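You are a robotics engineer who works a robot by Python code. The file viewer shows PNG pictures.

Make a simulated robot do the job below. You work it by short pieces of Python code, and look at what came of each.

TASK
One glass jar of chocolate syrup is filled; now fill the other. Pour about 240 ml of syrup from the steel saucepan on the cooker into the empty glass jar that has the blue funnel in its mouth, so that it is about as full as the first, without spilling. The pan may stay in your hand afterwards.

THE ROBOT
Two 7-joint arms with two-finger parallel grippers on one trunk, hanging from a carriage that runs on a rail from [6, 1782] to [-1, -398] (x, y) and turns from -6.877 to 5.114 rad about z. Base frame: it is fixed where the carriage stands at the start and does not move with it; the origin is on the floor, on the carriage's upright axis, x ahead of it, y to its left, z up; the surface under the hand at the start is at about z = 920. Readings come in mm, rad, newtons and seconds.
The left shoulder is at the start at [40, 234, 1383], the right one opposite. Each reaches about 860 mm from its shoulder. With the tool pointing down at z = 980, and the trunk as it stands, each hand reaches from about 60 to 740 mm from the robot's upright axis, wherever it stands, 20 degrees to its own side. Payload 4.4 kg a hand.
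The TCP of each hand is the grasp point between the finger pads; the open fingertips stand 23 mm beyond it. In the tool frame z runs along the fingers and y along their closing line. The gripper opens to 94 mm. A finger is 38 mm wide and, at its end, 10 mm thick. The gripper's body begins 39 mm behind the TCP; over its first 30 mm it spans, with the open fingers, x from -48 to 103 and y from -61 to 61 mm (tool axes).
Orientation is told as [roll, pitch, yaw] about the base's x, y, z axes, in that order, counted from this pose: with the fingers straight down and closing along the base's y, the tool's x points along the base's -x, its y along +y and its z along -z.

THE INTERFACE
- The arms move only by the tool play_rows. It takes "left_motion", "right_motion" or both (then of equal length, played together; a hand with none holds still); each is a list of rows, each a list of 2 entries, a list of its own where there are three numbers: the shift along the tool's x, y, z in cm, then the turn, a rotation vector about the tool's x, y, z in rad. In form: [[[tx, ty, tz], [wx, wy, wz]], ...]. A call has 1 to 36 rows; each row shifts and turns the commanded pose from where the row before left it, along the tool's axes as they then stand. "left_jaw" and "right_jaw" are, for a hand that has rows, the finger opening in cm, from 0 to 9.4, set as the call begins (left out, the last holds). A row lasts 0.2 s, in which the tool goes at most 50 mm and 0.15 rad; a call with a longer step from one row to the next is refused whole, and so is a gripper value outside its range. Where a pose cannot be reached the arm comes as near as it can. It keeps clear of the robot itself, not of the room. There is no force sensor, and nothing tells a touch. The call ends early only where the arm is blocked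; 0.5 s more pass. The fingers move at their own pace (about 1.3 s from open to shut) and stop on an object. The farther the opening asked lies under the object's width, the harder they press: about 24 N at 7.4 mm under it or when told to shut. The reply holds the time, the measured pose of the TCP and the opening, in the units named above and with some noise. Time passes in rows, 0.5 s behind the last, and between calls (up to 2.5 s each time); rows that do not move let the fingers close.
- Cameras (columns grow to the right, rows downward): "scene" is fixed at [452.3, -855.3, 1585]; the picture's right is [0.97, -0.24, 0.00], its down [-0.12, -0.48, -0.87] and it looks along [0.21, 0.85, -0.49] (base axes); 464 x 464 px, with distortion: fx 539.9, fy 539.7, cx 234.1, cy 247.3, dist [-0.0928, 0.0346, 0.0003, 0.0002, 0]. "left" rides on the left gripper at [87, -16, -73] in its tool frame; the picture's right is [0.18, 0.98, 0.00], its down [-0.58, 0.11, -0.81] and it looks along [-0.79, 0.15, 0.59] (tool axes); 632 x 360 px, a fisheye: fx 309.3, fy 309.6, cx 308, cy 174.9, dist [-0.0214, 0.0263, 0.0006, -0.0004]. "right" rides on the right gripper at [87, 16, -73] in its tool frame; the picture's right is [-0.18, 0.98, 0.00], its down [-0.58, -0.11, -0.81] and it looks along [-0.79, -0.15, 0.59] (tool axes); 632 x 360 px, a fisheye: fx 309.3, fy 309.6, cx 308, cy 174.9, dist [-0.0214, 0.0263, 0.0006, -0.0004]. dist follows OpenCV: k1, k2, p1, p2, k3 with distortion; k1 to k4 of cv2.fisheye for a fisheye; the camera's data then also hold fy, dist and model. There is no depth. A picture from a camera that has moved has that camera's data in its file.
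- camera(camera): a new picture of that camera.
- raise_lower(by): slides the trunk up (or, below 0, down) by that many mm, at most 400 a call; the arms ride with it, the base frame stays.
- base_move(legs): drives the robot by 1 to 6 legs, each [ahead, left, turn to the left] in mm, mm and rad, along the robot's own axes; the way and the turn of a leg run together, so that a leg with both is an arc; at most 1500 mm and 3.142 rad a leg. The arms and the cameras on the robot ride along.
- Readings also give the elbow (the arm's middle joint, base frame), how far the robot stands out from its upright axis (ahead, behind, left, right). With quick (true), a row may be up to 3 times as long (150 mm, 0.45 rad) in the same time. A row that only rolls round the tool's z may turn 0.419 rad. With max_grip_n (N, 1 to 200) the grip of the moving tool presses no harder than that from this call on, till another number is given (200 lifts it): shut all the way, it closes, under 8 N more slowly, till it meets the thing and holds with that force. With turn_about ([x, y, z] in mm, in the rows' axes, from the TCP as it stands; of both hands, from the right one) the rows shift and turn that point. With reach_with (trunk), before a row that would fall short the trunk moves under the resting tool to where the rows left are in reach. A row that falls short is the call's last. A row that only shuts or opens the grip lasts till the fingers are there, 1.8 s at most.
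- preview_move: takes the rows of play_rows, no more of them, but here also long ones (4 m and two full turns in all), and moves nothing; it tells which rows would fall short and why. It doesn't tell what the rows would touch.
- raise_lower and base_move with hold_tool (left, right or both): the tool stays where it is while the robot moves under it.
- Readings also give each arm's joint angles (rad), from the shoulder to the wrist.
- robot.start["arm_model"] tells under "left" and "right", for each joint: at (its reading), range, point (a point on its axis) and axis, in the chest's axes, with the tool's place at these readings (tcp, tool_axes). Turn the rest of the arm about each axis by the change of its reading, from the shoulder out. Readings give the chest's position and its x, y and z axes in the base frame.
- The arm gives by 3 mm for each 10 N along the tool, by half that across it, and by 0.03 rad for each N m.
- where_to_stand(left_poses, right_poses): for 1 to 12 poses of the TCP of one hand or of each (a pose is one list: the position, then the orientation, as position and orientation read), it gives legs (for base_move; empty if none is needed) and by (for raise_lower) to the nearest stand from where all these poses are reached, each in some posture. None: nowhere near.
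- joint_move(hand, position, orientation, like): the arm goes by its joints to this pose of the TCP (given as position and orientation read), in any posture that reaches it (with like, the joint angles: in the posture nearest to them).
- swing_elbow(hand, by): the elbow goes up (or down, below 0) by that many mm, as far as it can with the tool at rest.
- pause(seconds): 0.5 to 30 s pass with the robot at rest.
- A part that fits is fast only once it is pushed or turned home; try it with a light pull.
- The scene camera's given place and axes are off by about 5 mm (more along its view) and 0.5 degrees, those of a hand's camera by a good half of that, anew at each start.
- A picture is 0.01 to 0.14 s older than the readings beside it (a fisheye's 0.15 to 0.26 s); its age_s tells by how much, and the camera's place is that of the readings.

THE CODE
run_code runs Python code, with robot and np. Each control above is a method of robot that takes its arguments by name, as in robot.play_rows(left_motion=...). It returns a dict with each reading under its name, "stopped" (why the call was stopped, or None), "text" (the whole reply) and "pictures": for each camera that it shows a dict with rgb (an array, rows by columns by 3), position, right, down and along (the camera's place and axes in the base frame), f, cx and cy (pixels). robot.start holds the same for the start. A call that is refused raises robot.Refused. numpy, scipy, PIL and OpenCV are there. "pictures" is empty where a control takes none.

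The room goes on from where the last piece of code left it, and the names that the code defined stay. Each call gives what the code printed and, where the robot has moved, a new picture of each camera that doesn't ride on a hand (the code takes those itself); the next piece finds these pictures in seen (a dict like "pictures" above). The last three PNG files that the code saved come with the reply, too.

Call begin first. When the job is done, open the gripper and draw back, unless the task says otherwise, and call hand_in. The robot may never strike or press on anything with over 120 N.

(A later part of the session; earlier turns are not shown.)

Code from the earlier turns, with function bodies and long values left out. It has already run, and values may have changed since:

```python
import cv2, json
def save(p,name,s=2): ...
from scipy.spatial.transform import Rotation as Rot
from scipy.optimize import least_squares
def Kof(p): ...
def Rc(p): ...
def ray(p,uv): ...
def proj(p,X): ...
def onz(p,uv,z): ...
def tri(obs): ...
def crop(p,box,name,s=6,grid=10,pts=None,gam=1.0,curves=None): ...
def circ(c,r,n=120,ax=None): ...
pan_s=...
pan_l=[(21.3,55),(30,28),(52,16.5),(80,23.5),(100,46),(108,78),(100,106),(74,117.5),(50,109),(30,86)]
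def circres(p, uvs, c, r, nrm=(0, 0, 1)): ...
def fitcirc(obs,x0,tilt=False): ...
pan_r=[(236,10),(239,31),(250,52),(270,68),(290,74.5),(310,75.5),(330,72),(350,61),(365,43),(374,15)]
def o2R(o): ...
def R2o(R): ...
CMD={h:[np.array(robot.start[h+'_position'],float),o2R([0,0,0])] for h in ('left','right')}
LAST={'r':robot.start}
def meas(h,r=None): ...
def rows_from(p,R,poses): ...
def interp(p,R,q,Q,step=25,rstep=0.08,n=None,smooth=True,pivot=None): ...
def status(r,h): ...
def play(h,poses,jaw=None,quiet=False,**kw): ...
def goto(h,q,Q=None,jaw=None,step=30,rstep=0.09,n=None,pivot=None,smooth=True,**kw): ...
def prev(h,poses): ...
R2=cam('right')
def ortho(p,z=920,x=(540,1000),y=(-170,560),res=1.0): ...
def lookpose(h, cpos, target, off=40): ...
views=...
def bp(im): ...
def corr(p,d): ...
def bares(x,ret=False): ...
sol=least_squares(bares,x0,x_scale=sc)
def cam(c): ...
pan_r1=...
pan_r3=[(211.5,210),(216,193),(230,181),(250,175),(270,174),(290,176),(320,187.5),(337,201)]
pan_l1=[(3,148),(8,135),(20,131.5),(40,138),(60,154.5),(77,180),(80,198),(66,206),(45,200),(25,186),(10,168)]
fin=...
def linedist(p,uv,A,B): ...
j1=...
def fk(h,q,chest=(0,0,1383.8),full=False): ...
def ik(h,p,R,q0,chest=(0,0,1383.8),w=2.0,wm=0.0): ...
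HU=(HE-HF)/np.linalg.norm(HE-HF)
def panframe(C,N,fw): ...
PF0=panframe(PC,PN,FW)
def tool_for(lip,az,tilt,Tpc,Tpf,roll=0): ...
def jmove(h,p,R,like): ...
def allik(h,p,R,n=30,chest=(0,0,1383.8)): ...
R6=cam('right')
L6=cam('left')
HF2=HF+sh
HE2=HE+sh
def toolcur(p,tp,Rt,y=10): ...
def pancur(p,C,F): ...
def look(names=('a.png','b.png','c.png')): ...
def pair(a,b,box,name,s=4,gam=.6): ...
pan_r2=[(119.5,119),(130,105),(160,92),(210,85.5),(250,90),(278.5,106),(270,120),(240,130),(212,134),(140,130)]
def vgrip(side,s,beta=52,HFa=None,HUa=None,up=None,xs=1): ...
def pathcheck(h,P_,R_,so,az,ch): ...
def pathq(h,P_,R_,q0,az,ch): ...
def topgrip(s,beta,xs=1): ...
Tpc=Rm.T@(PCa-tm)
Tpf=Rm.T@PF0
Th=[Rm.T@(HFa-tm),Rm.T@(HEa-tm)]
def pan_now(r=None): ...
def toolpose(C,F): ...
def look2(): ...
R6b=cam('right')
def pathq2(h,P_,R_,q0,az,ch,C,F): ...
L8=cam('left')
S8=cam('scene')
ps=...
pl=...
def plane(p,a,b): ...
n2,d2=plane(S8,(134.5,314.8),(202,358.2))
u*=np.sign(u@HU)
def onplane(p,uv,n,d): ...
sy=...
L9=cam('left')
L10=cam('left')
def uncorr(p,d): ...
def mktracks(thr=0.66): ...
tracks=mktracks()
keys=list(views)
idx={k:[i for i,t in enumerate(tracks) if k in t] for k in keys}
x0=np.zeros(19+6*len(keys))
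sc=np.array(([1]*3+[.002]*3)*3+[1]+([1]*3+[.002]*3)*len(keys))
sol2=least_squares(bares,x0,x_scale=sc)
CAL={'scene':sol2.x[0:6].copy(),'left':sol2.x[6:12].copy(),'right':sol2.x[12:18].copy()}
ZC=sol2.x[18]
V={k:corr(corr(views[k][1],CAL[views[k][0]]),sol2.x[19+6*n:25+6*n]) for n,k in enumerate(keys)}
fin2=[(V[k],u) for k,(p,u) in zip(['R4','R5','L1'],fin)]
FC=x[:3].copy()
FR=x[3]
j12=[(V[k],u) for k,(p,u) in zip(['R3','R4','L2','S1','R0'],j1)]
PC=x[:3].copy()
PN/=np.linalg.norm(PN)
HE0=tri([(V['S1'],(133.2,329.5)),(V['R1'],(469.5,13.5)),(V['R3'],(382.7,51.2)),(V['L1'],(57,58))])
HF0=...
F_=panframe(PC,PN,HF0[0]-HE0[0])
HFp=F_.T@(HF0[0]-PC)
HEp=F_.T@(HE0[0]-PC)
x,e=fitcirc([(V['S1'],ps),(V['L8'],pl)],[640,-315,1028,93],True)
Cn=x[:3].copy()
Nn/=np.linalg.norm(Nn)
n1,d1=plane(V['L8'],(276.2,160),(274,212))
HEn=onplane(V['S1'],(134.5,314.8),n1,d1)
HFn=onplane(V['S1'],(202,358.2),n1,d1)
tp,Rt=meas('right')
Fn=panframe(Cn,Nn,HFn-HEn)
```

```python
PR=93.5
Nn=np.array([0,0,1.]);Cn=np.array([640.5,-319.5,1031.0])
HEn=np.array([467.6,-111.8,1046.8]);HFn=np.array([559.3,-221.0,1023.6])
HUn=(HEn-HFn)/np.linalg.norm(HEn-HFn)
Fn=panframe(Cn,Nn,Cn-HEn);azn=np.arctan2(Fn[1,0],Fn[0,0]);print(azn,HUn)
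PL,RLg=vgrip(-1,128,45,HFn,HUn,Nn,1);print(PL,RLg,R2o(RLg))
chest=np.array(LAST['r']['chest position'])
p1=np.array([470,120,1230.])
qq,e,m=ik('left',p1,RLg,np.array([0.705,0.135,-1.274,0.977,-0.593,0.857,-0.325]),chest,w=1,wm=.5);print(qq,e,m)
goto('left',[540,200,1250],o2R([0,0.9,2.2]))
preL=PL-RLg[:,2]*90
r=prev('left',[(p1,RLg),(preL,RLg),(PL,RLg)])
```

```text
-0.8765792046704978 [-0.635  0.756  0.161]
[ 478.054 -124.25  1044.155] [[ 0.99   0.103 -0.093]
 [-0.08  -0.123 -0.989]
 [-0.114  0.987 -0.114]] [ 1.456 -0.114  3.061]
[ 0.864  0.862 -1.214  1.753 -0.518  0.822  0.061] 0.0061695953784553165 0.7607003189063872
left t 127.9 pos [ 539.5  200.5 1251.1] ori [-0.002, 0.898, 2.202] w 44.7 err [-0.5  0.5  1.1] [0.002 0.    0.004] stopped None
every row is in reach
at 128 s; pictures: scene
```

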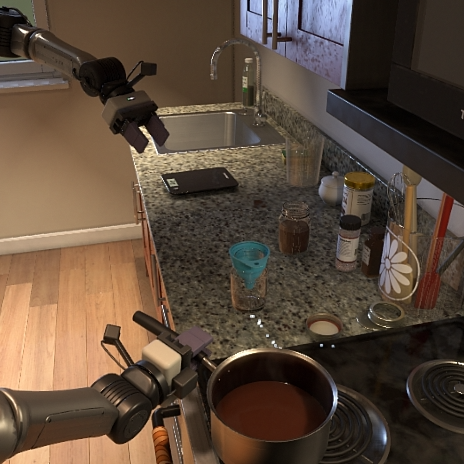

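```python
r=jmove('left',p1,RLg,qq)
r=goto('left',preL,RLg,jaw=5.5);print(r['left_joint angles'],r['left_elbow'])
r=goto('left',PL-RLg[:,2]*55,RLg,step=12)
La=cam('left');Sa=cam('scene')
crop(La,(150,0,480,230),'a.png',4,gam=.6,grid=20,curves=[proj(La,np.linspace(HFn,HEn,15))]+pancur(La,Cn,Fn))
crop(Sa,(60,200,340,464),'b.png',4,gam=.6,grid=20,curves=pancur(Sa,Cn,Fn)+[proj(Sa,np.linspace(HFn,HEn,5))])
```

```text
left t 130.1 pos [ 469.3  118.6 1229.3] ori [1.461, -0.113, 3.06] w 44.7 err [-0.7 -1.4 -0.7] [-0.005 -0.    -0.001] stopped None
[0.857, 0.859, -1.208, 1.749, -0.518, 0.826, 0.054]
left t 133.1 pos [ 486.5  -35.8 1054.5] ori [1.461, -0.113, 3.06] w 55.2 err [ 0.104 -0.578  0.125] [-0.005 -0.    -0.001] stopped None
[0.703, 0.342, -1.257, 1.18, -0.609, 0.84, -0.22] [279.8, 333.8, 1197.0]
left t 134.6 pos [ 482.6  -68.7 1051.2] ori [1.461, -0.113, 3.06] w 55.2 err [-0.552  1.144  0.8  ] [-0.005 -0.    -0.001] stopped None
at 135 s; pictures: scene, a.png, b.png
```

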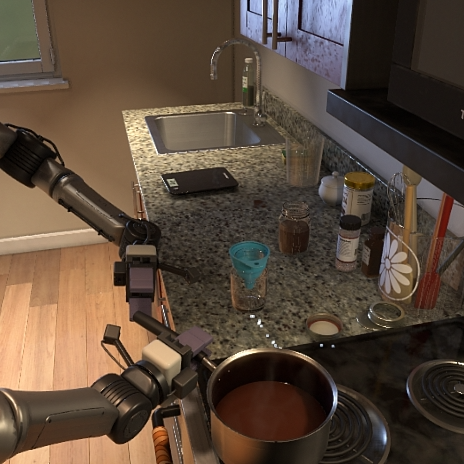

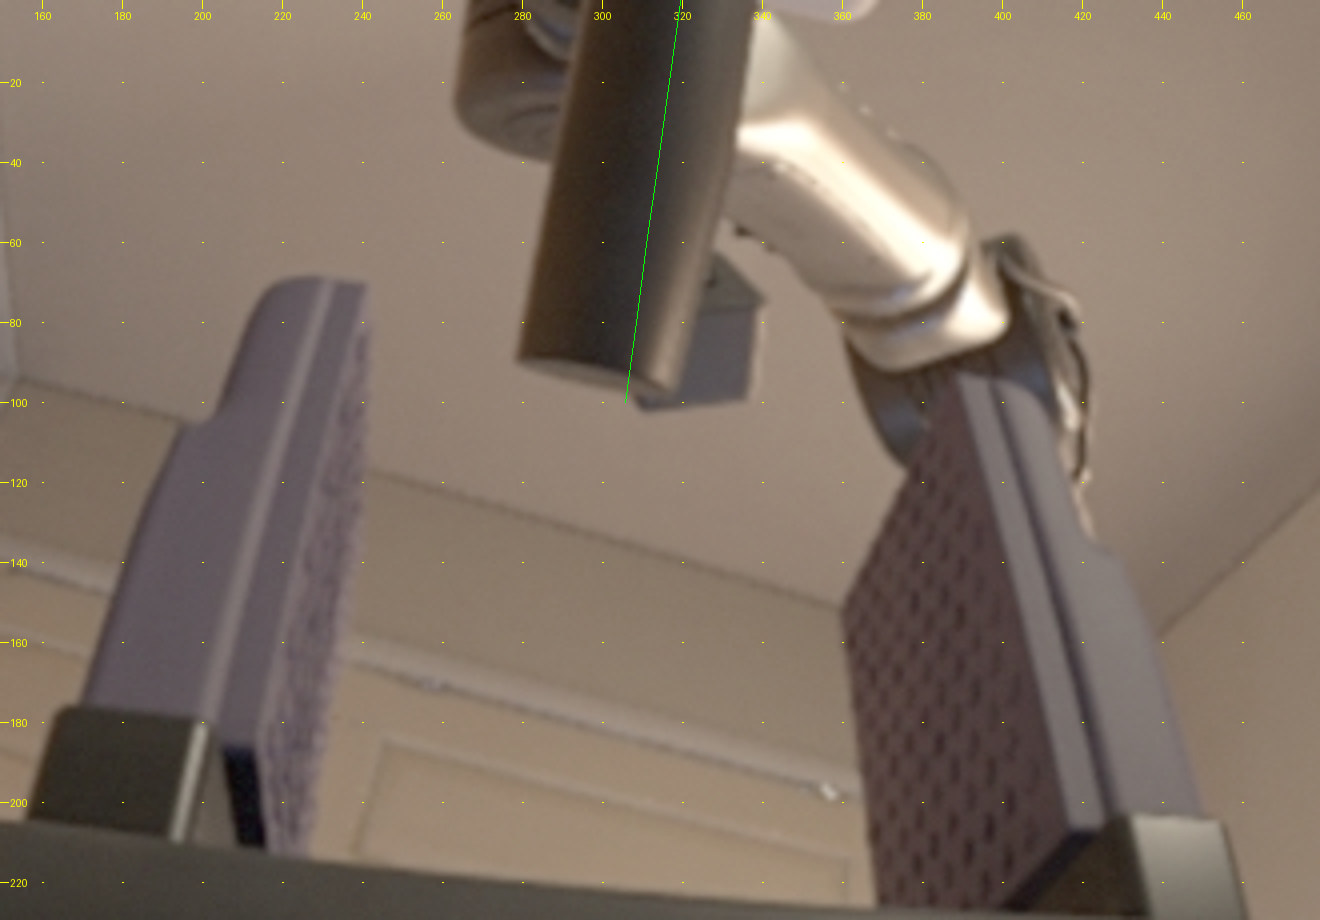

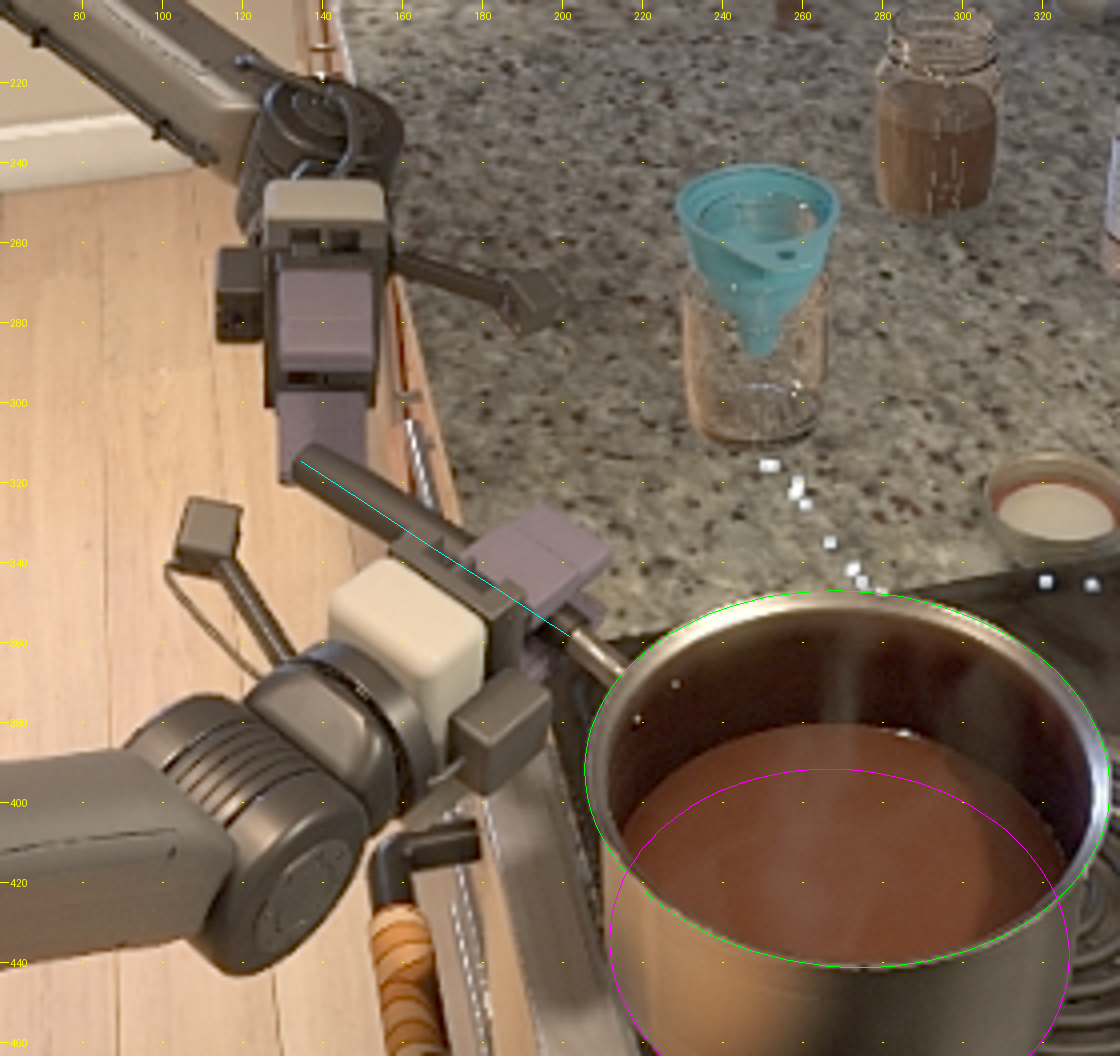

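```python
PL2=PL-RLg[:,1]*2.0
r=goto('left',PL2,RLg,step=10);status(r,'right')
La=cam('left')
r=play('left',[tuple(CMD['left'])]*8,jaw=0);status(r,'right')
Lb=cam('left');Sb=cam('scene');Rb2=cam('right')
pair(La,Lb,(190,0,420,230),'a.png',3)
crop(Sb,(60,200,340,464),'b.png',4,gam=.6,grid=20,curves=pancur(Sb,Cn,Fn)+[proj(Sb,np.linspace(HFn,HEn,5))])
pair(R6b,Rb2,(200,0,430,230),'c.png',3)
```

```text
left t 136.7 pos [ 476.8 -124.  1041.8] ori [1.461, -0.113, 3.06] w 55.2 err [-1.048  0.004 -0.381] [-0.005 -0.    -0.001] stopped None
right t 136.7 pos [ 550.7 -197.9 1030.5] ori [1.57, 0.148, -0.903] w 21.5 err [ 0.756 -1.503  2.909] [-0.015 -0.01   0.001] stopped None
left t 139.3 pos [ 476.  -122.3 1043.2] ori [1.477, -0.094, 3.059] w 20.9 err [-1.848  1.704  1.019] [-0.022 -0.018 -0.   ] stopped None
right t 139.3 pos [ 550.9 -198.  1031. ] ori [1.57, 0.15, -0.903] w 21.5 err [ 0.956 -1.603  3.409] [-0.013 -0.009  0.001] stopped None
at 139 s; pictures: scene, a.png, b.png, c.png
```

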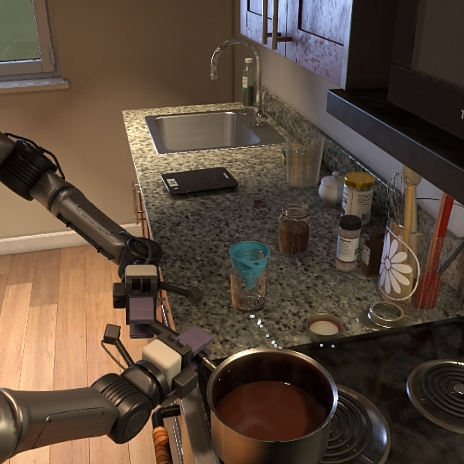

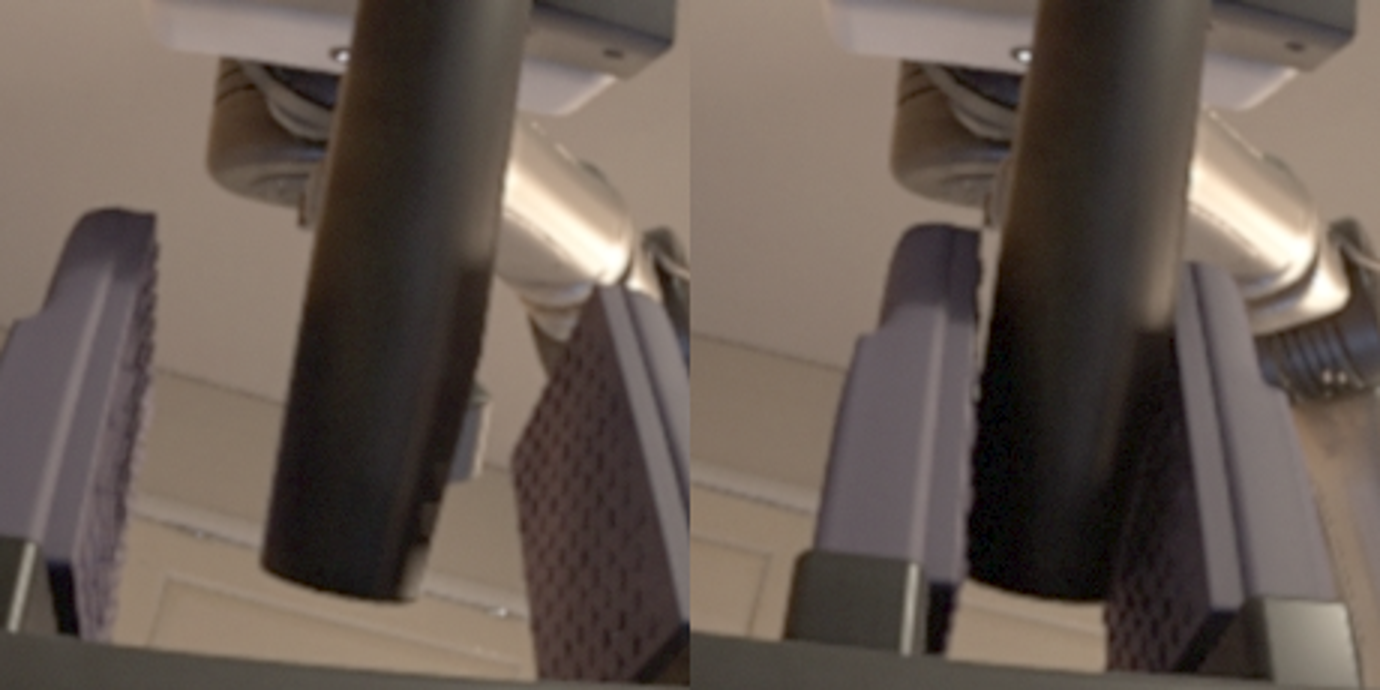

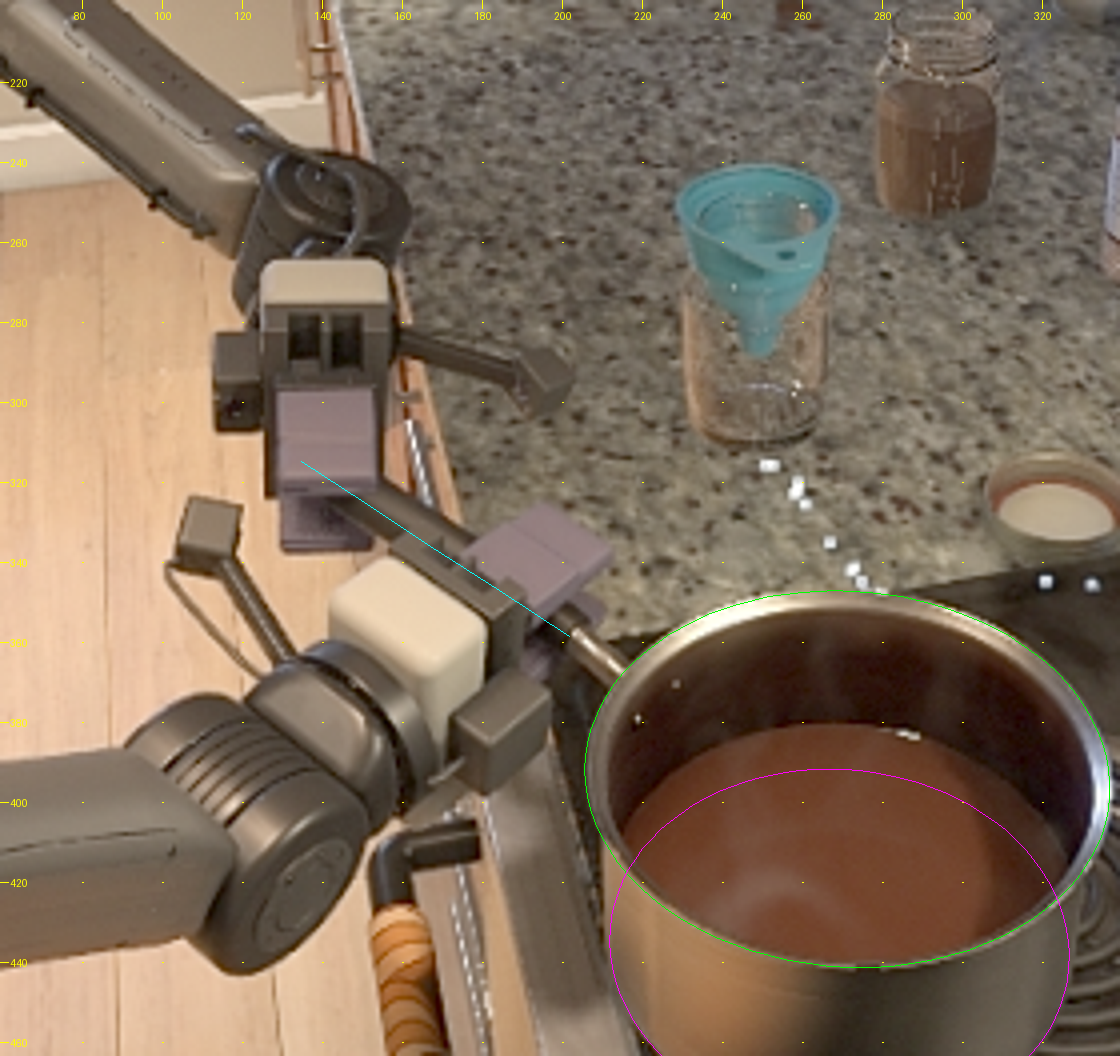

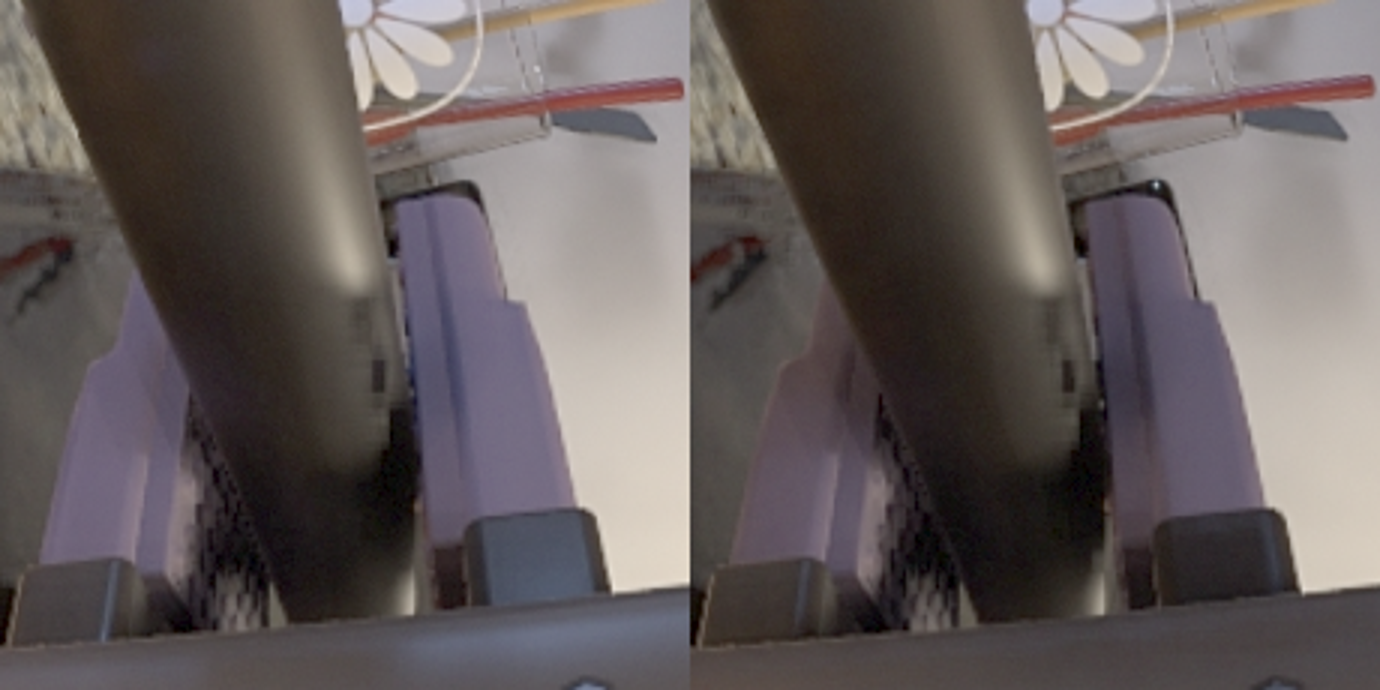

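```python
pm,Rm=meas('left')
w=Rot.from_matrix(Rm@CMD['left'][1].T).as_rotvec()
r=goto('left',pm,Rot.from_rotvec(w*1.15).as_matrix()@CMD['left'][1],n=4);status(r,'right')
r=play('right',[tuple(CMD['right'])]*5,jaw=3.2);status(r,'left')
r=goto('right',CMD['right'][0]-HUn*7+[0,0,1.5],n=5)
Ra=cam('right')
r=play('right',[tuple(CMD['right'])]*6,jaw=0);status(r,'left')
Rb=cam('right');Sb=cam('scene');Lb=cam('left')
pair(Ra,Rb,(200,0,430,230),'a.png',3)
crop(Sb,(60,200,340,464),'b.png',4,gam=.6,grid=20,curves=pancur(Sb,Cn,Fn)+[proj(Sb,np.linspace(HFn,HEn,5))])
```

```text
left t 140.4 pos [ 477.7 -124.7 1043.2] ori [1.486, -0.086, 3.058] w 20.9 err [ 1.7 -2.4  0. ] [-0.006 -0.005 -0.   ] stopped None
right t 140.4 pos [ 551.2 -198.3 1029.7] ori [1.57, 0.151, -0.903] w 21.5 err [ 1.256 -1.903  2.109] [-0.013 -0.008  0.001] stopped None
right t 142.7 pos [ 549.3 -198.  1028.8] ori [1.572, 0.163, -0.903] w 31.7 err [-0.644 -1.603  1.209] [-0.002 -0.002  0.001] stopped None
left t 142.7 pos [ 477.8 -124.6 1043.3] ori [1.486, -0.086, 3.058] w 20.9 err [ 1.8 -2.3  0.1] [-0.006 -0.005 -0.   ] stopped None
right t 143.9 pos [ 553.4 -202.9 1029. ] ori [1.572, 0.163, -0.903] w 31.7 err [-0.987 -1.212  1.033] [-0.002 -0.002  0.001] stopped None
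right t 145.7 pos [ 553.2 -202.9 1029.1] ori [1.574, 0.176, -0.902] w 21.2 err [-1.187 -1.212  1.133] [0.009 0.004 0.002] stopped None
left t 145.7 pos [ 477.6 -124.6 1043. ] ori [1.486, -0.086, 3.058] w 20.9 err [ 1.6 -2.3 -0.2] [-0.006 -0.005 -0.   ] stopped None
at 146 s; pictures: scene, a.png, b.png
```

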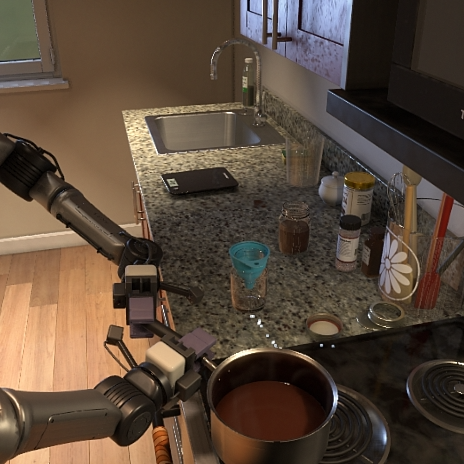

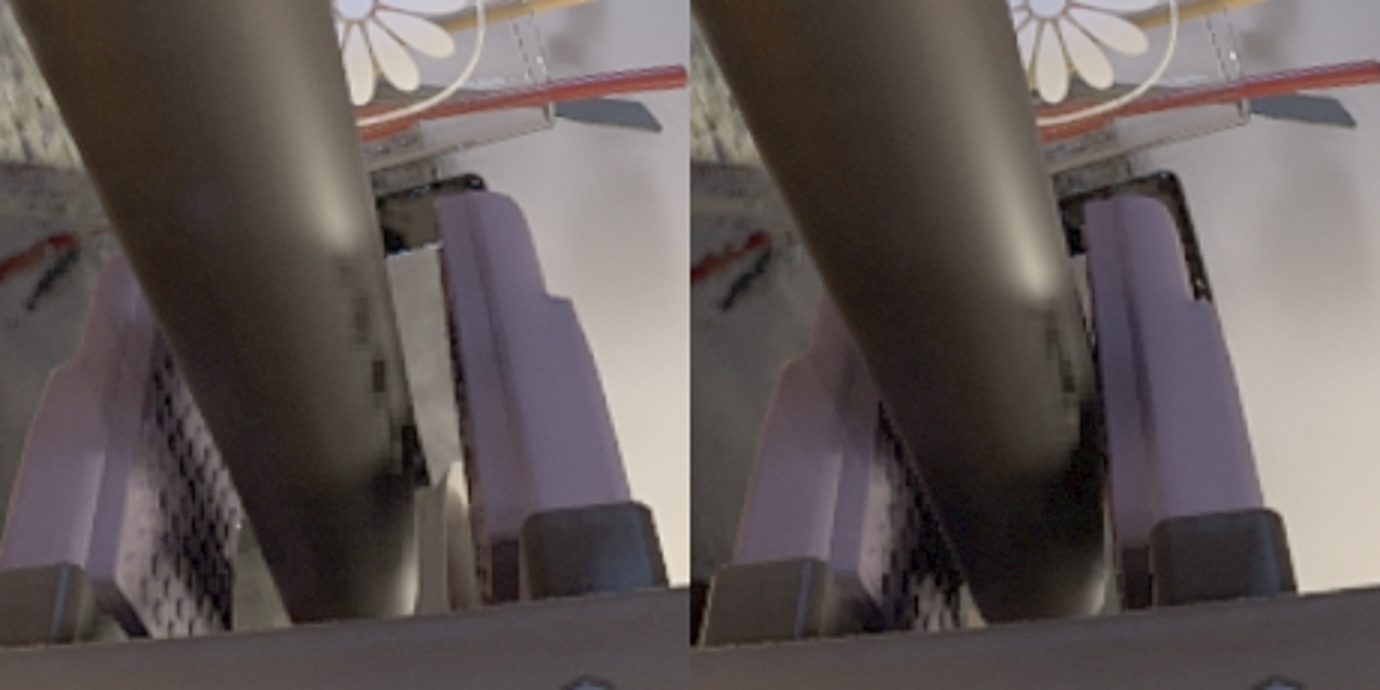

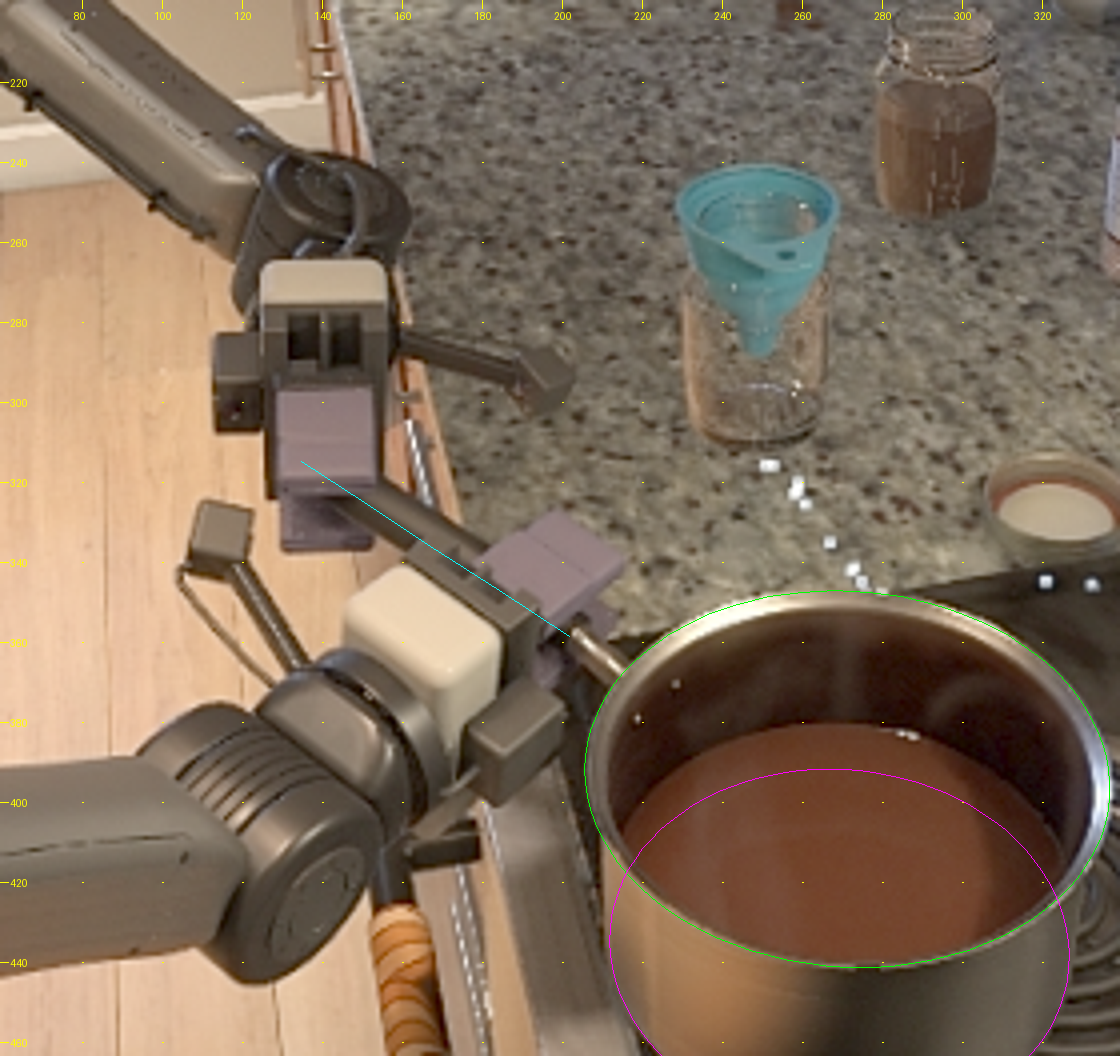

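```python
G={};GM={}
for h in ('left','right'):
    p,R=meas(h); G[h]=[Fn.T@(p-Cn),Fn.T@R]; GM[h]=[G[h][0].copy(),G[h][1].copy()]
PAN=[Cn.copy(),Fn.copy()]
LIP=np.array([PR,0,0])
def hands(C,F,h): return C+F@G[h][0],F@G[h][1]
def panpose(lip,tilt,az=None,roll=0):
    az=azn if az is None else az
    F=Rot.from_euler('ZYX',[az,tilt,roll]).as_matrix(); return np.array(lip,float)-F@LIP,F
def pan_meas(r=None):
    r=r or LAST['r']
    pr,Rr_=meas('right',r);pl_,Rl_=meas('left',r)
    # weighted fit: both positions give the handle's direction, the orientations give the roll
    A=[(pl_-pr)/110*3];B=[(GM['left'][0]-GM['right'][0])/110*3]
    for Rw,Rg in ((Rr_,GM['right'][1]),(Rl_,GM['left'][1])):
        for k in range(3): A.append(Rw[:,k]*.5);B.append(Rg[:,k]*.5)
    F=Rot.align_vectors(A,B)[0].as_matrix()
    C=pr-F@GM['right'][0]
    return C,F
def desc(C,F):
    e=Rot.from_matrix(F).as_euler('ZYX');return 'lip %s az %.1f tilt %.2f roll %.1f'%(np.round(C+F@LIP,1),*np.degrees(e))
def pargs(poses):
    return {h+'_motion':rows_from(*CMD[h],[hands(C,F,h) for C,F in poses]) for h in ('left','right')}
def pplay(poses,quiet=False):
    for i in range(0,len(poses),36):
        ch=poses[i:i+36]
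        r=robot.play_rows(**pargs(ch));LAST['r']=r
        if r['stopped'] or 'short' in r['text']:
            print('STOPPED',r['text']); raise RuntimeError('stopped')
        for h in ('left','right'): CMD[h]=list(hands(*ch[-1],h))
        PAN[0],PAN[1]=ch[-1][0].copy(),ch[-1][1].copy()
    if not quiet:
        status(r,'right');status(r,'left');print('   cmd ',desc(*PAN));print('   meas',desc(*pan_meas()))
    return r
def pgoto(C,F,step=10,rstep=0.03,n=None,smooth=True,quiet=False):
    return pplay(interp(*PAN,C,F,step,rstep,n,smooth,LIP),quiet)
dirv=np.array([np.cos(azn),np.sin(azn),0]);lipP=FC-12*dirv+[0,0,40]
lip0=Cn+Fn@LIP;print(lip0,lipP)
keyp=[panpose(lip0+[0,0,30],0),panpose([lip0[0]-10,lip0[1],1165],0.12),panpose([lipP[0]-25,lipP[1]+30,1165],0.12),panpose(lipP+[0,0,25],.5),panpose(lipP,.7),panpose(lipP,1.0)]
poses=[]
for a,b in zip([tuple(PAN)]+keyp[:-1],keyp): poses+=interp(*a,*b,n=5,smooth=False,pivot=LIP)
print(robot.preview_move(**pargs(poses))['text'])
for i in range(3):
    r=pgoto(PAN[0]+[0,0,5],PAN[1],n=5)
def look3(box=(100,200,360,464),s=4):
    S=cam('scene');C,F=pan_meas()
    crop(S,box,'a.png',s,gam=.6,grid=20,curves=pancur(S,C,F));return S
S=look3();pair(Rb,cam('right'),(200,0,430,230),'b.png',2.5);pair(Lb,cam('left'),(190,0,420,230),'c.png',2.5)
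```

```text
[ 700.32 -391.36 1031.  ] [ 703.379   59.327 1084.786]
every row is in reach
right t 146.9 pos [ 554.4 -203.8 1032. ] ori [1.571, 0.19, -0.906] w 21.2 err [ 1.2 -0.9 -2.1] [ 0.009  0.011 -0.003] stopped None
left t 146.9 pos [ 476.7 -125.4 1046.6] ori [1.481, -0.093, 3.056] w 20.9 err [-0.9 -0.8 -1.4] [ 0.006  0.007 -0.002] stopped None
   cmd  lip [ 700.3 -391.4 1036. ] az -50.2 tilt 0.00 roll 0.0
   meas lip [ 703.7 -390.6 1032.7] az -49.6 tilt 0.30 roll 0.0
right t 148.2 pos [ 552.3 -205.4 1035.4] ori [1.567, 0.201, -0.907] w 21.3 err [-0.9 -2.5 -3.7] [ 0.015  0.021 -0.004] stopped None
left t 148.2 pos [ 476.8 -125.9 1051.6] ori [1.473, -0.102, 3.055] w 20.9 err [-0.8 -1.3 -1.4] [ 0.014  0.015 -0.004] stopped None
   cmd  lip [ 700.3 -391.4 1041. ] az -50.2 tilt 0.00 roll 0.0
   meas lip [ 698.  -394.9 1032.6] az -50.7 tilt 1.13 roll -0.3
right t 149.6 pos [ 551.8 -204.  1039.2] ori [1.564, 0.204, -0.905] w 21.4 err [-1.4 -1.1 -4.9] [ 0.016  0.025 -0.001] stopped None
left t 149.6 pos [ 476.7 -123.8 1058. ] ori [1.471, -0.109, 3.057] w 21.2 err [-0.9  0.8  0. ] [ 0.017  0.022 -0.002] stopped None
   cmd  lip [ 700.3 -391.4 1046. ] az -50.2 tilt 0.00 roll 0.0
   meas lip [ 696.4 -394.3 1031.5] az -51.0 tilt 2.31 roll -0.6
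at 150 s; pictures: scene, a.png, b.png, c.png
```

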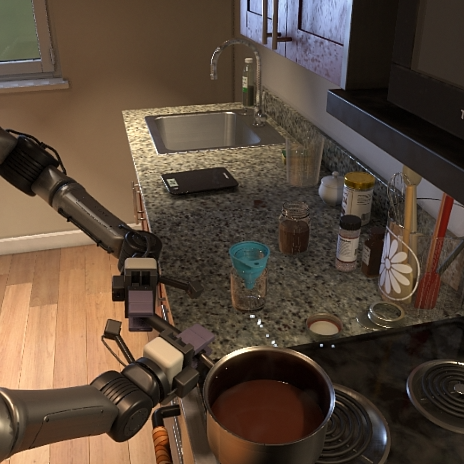

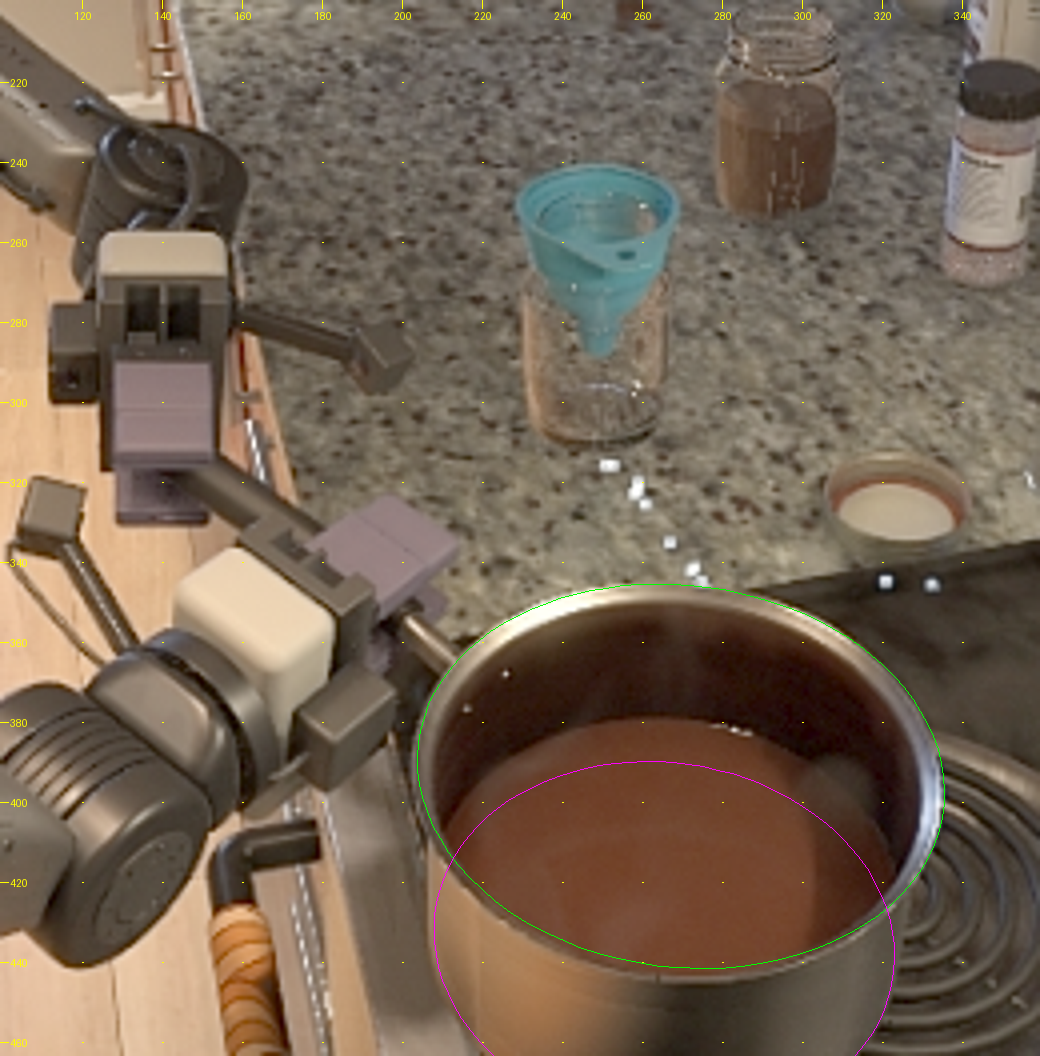

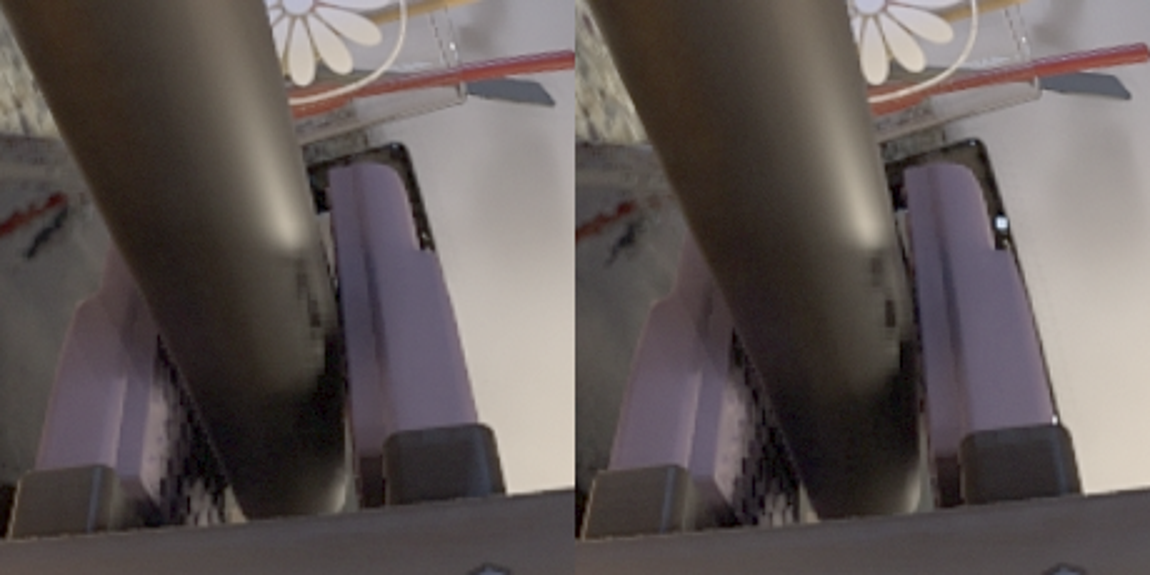

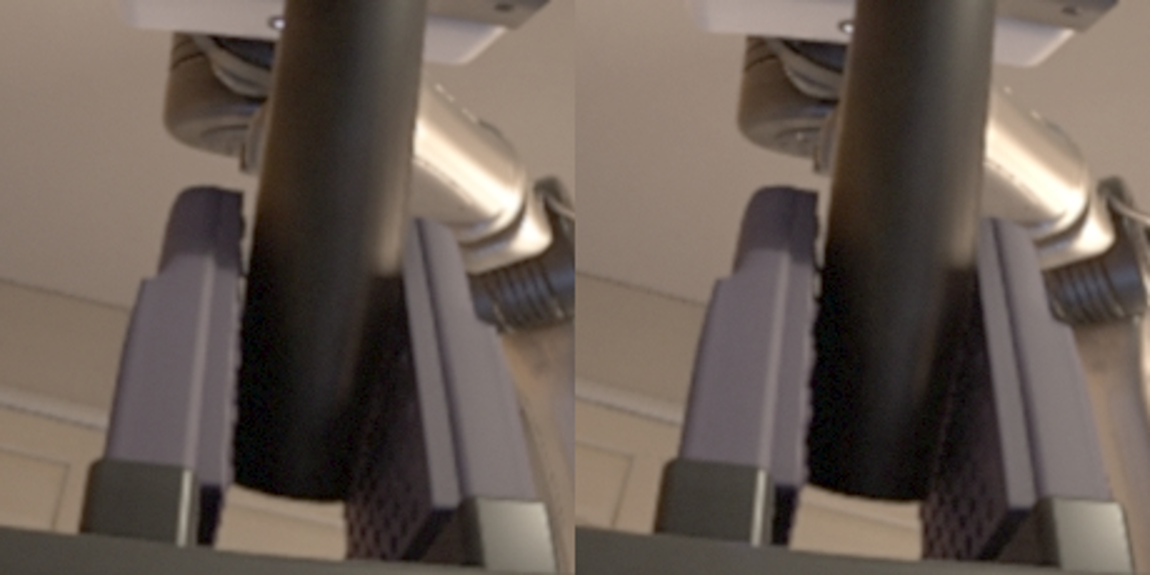

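```python
for i in range(4):
    r=pgoto(PAN[0]+[0,0,6],PAN[1],n=5)
    if max(r['right_gripper_width'],r['left_gripper_width'])>25: break
S=look3();pair(Rb,cam('right'),(200,0,430,230),'b.png',2.5);pair(Lb,cam('left'),(190,0,420,230),'c.png',2.5)
```

```text
right t 151.1 pos [ 553.2 -206.  1045.3] ori [1.564, 0.204, -0.905] w 21.3 err [ 0.  -3.1 -4.8] [ 0.016  0.025 -0.001] stopped None
left t 151.1 pos [ 477.5 -125.4 1063.3] ori [1.471, -0.109, 3.056] w 21.1 err [-0.1 -0.8 -0.7] [ 0.017  0.022 -0.003] stopped None
   cmd  lip [ 700.3 -391.4 1052. ] az -50.2 tilt 0.00 roll 0.0
   meas lip [ 698.  -396.1 1039.4] az -50.9 tilt 1.90 roll -0.5
right t 152.3 pos [ 552.4 -205.  1049.6] ori [1.564, 0.204, -0.905] w 21.4 err [-0.8 -2.1 -6.5] [ 0.016  0.025 -0.001] stopped None
left t 152.3 pos [ 477.7 -124.2 1068.8] ori [1.469, -0.109, 3.056] w 21.1 err [ 0.1  0.4 -1.2] [ 0.019  0.021 -0.004] stopped None
   cmd  lip [ 700.3 -391.4 1058. ] az -50.2 tilt 0.00 roll 0.0
   meas lip [ 695.9 -396.1 1041.2] az -51.3 tilt 2.49 roll -0.6
right t 153.5 pos [ 551.5 -204.6 1056.5] ori [1.564, 0.204, -0.902] w 21.4 err [-1.7 -1.7 -5.6] [0.016 0.025 0.002] stopped None
left t 153.5 pos [ 478.5 -124.3 1075.5] ori [1.469, -0.106, 3.054] w 21.2 err [ 0.9  0.3 -0.5] [ 0.019  0.018 -0.006] stopped None
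   cmd  lip [ 700.3 -391.4 1064. ] az -50.2 tilt 0.00 roll 0.0
   meas lip [ 693.5 -396.7 1048. ] az -51.7 tilt 2.51 roll -0.6
right t 154.9 pos [ 550.2 -206.2 1062.4] ori [1.564, 0.206, -0.901] w 21.4 err [-3.  -3.3 -5.7] [0.017 0.026 0.003] stopped None
left t 154.9 pos [ 477.9 -124.6 1081.6] ori [1.467, -0.108, 3.057] w 21.2 err [ 0.3  0.  -0.4] [ 0.021  0.02  -0.003] stopped None
   cmd  lip [ 700.3 -391.4 1070. ] az -50.2 tilt 0.00 roll 0.0
   meas lip [ 690.1 -399.9 1053.7] az -52.4 tilt 2.56 roll -0.7
at 155 s; pictures: scene, a.png, b.png, c.png
```

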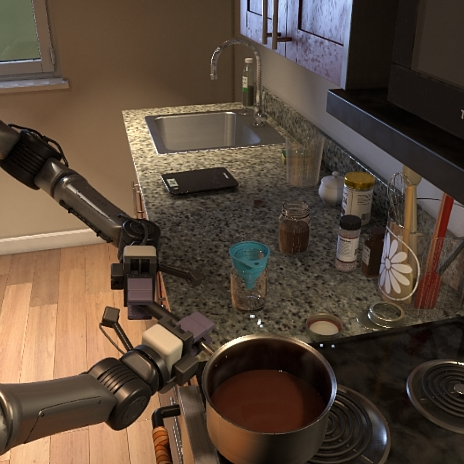

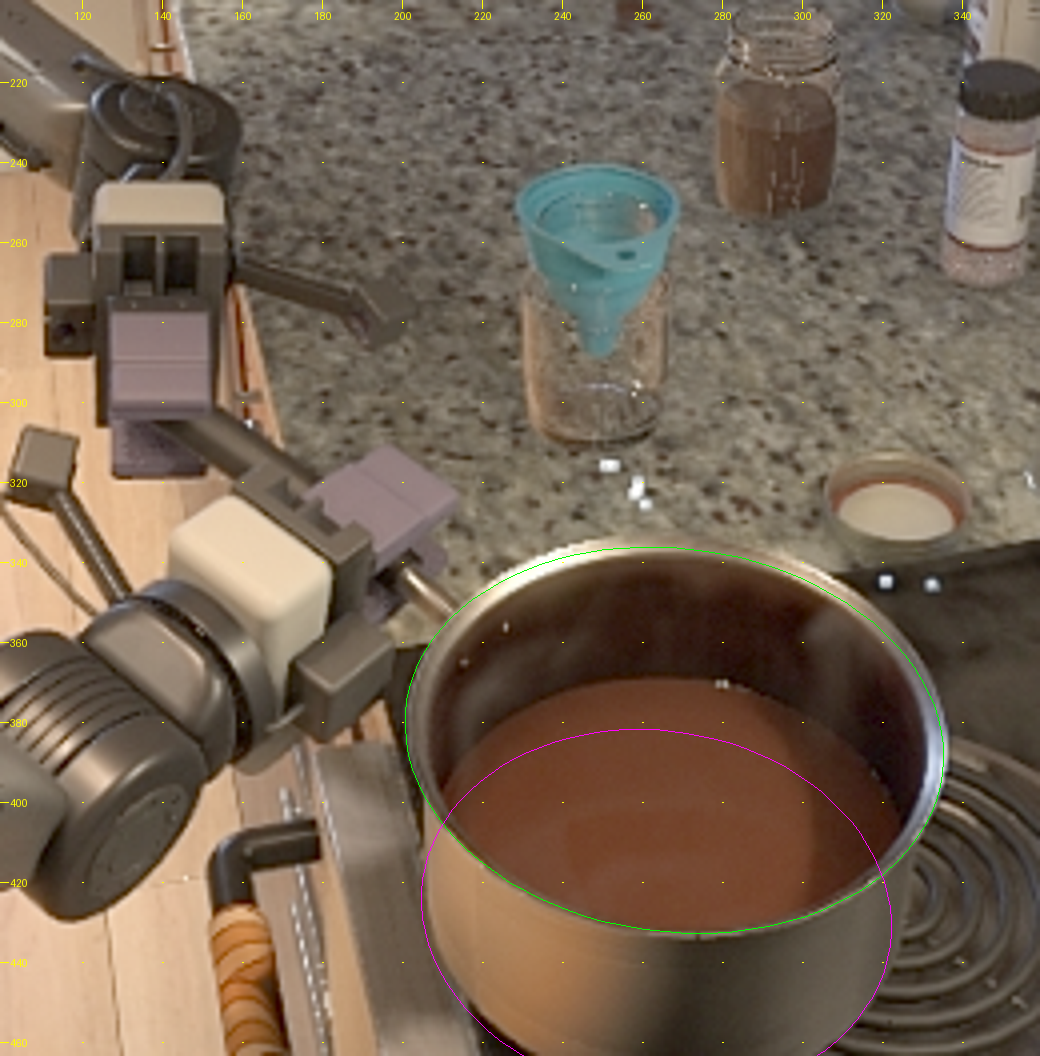

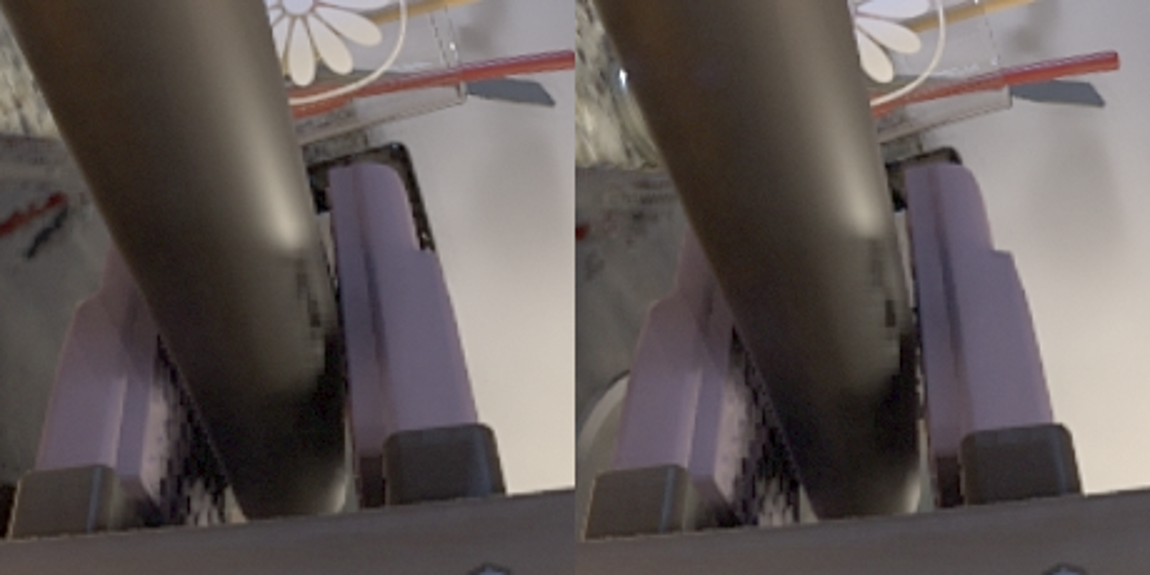

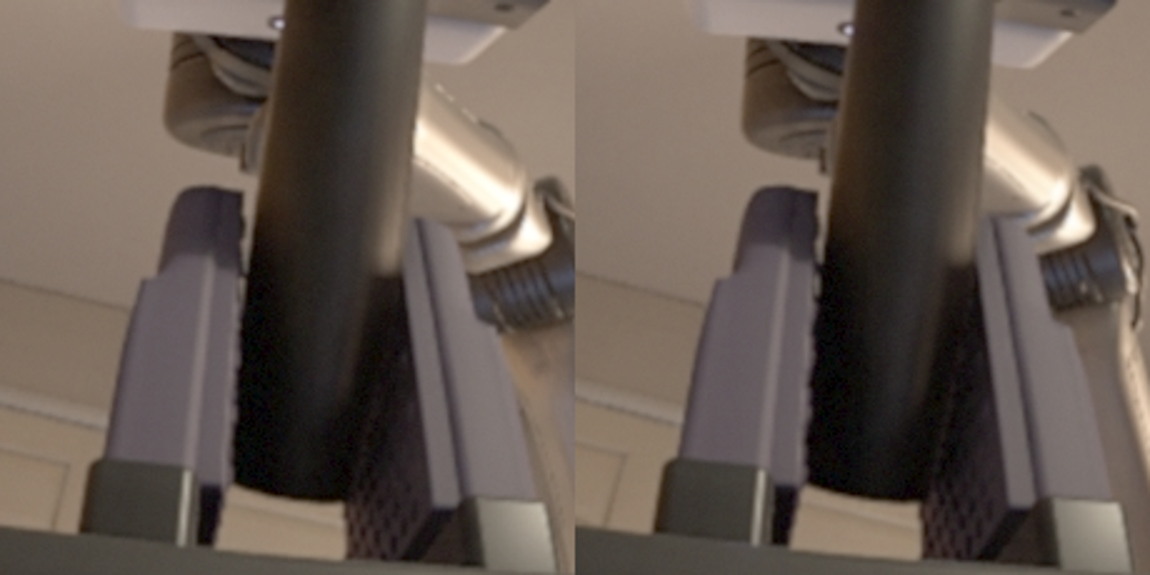

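```python
def pan_meas(r=None):
    r=r or LAST['r']
    Fs=[];
    for h in ('right','left'):
        p,R=meas(h,r);Fs.append(R@GM[h][1].T)
    F=Rot.from_matrix(Fs).mean().as_matrix()
    C=np.mean([meas(h,r)[0]-F@GM[h][0] for h in ('right','left')],axis=0)
    return C+F@DP[:3],F@Rot.from_rotvec(DP[3:]).as_matrix()
DP=np.array([0,0,-2.5,0,0.012,0])
r=pgoto(*panpose([lip0[0]-8,lip0[1]+5,1195],0.0),step=10)
print(r['right_joint angles'],r['left_joint angles'])
S=look3((100,130,380,420));pair(Rb,cam('right'),(200,0,430,230),'b.png',2.5);pair(Lb,cam('left'),(190,0,420,230),'c.png',2.5)
LOG=[(S,r)]
```

```text
right t 159.3 pos [ 543.9 -199.2 1189. ] ori [1.563, 0.203, -0.905] w 21.5 err [-1.3 -1.3 -4.1] [ 0.015  0.025 -0.001] stopped None
left t 159.3 pos [ 469.5 -118.2 1206.5] ori [1.468, -0.103, 3.057] w 21.1 err [-0.1  1.4 -0.5] [ 0.019  0.015 -0.003] stopped None
   cmd  lip [ 692.3 -386.4 1195. ] az -50.2 tilt 0.00 roll 0.0
   meas lip [ 690.9 -386.4 1181.5] az -50.3 tilt 2.18 roll -0.3
[0.75, 0.969, -1.323, 1.852, -1.407, -0.368, -2.063] [0.949, 0.342, -1.4, 1.557, -0.679, 0.482, 0.161]
at 159 s; pictures: scene, a.png, b.png, c.png
```

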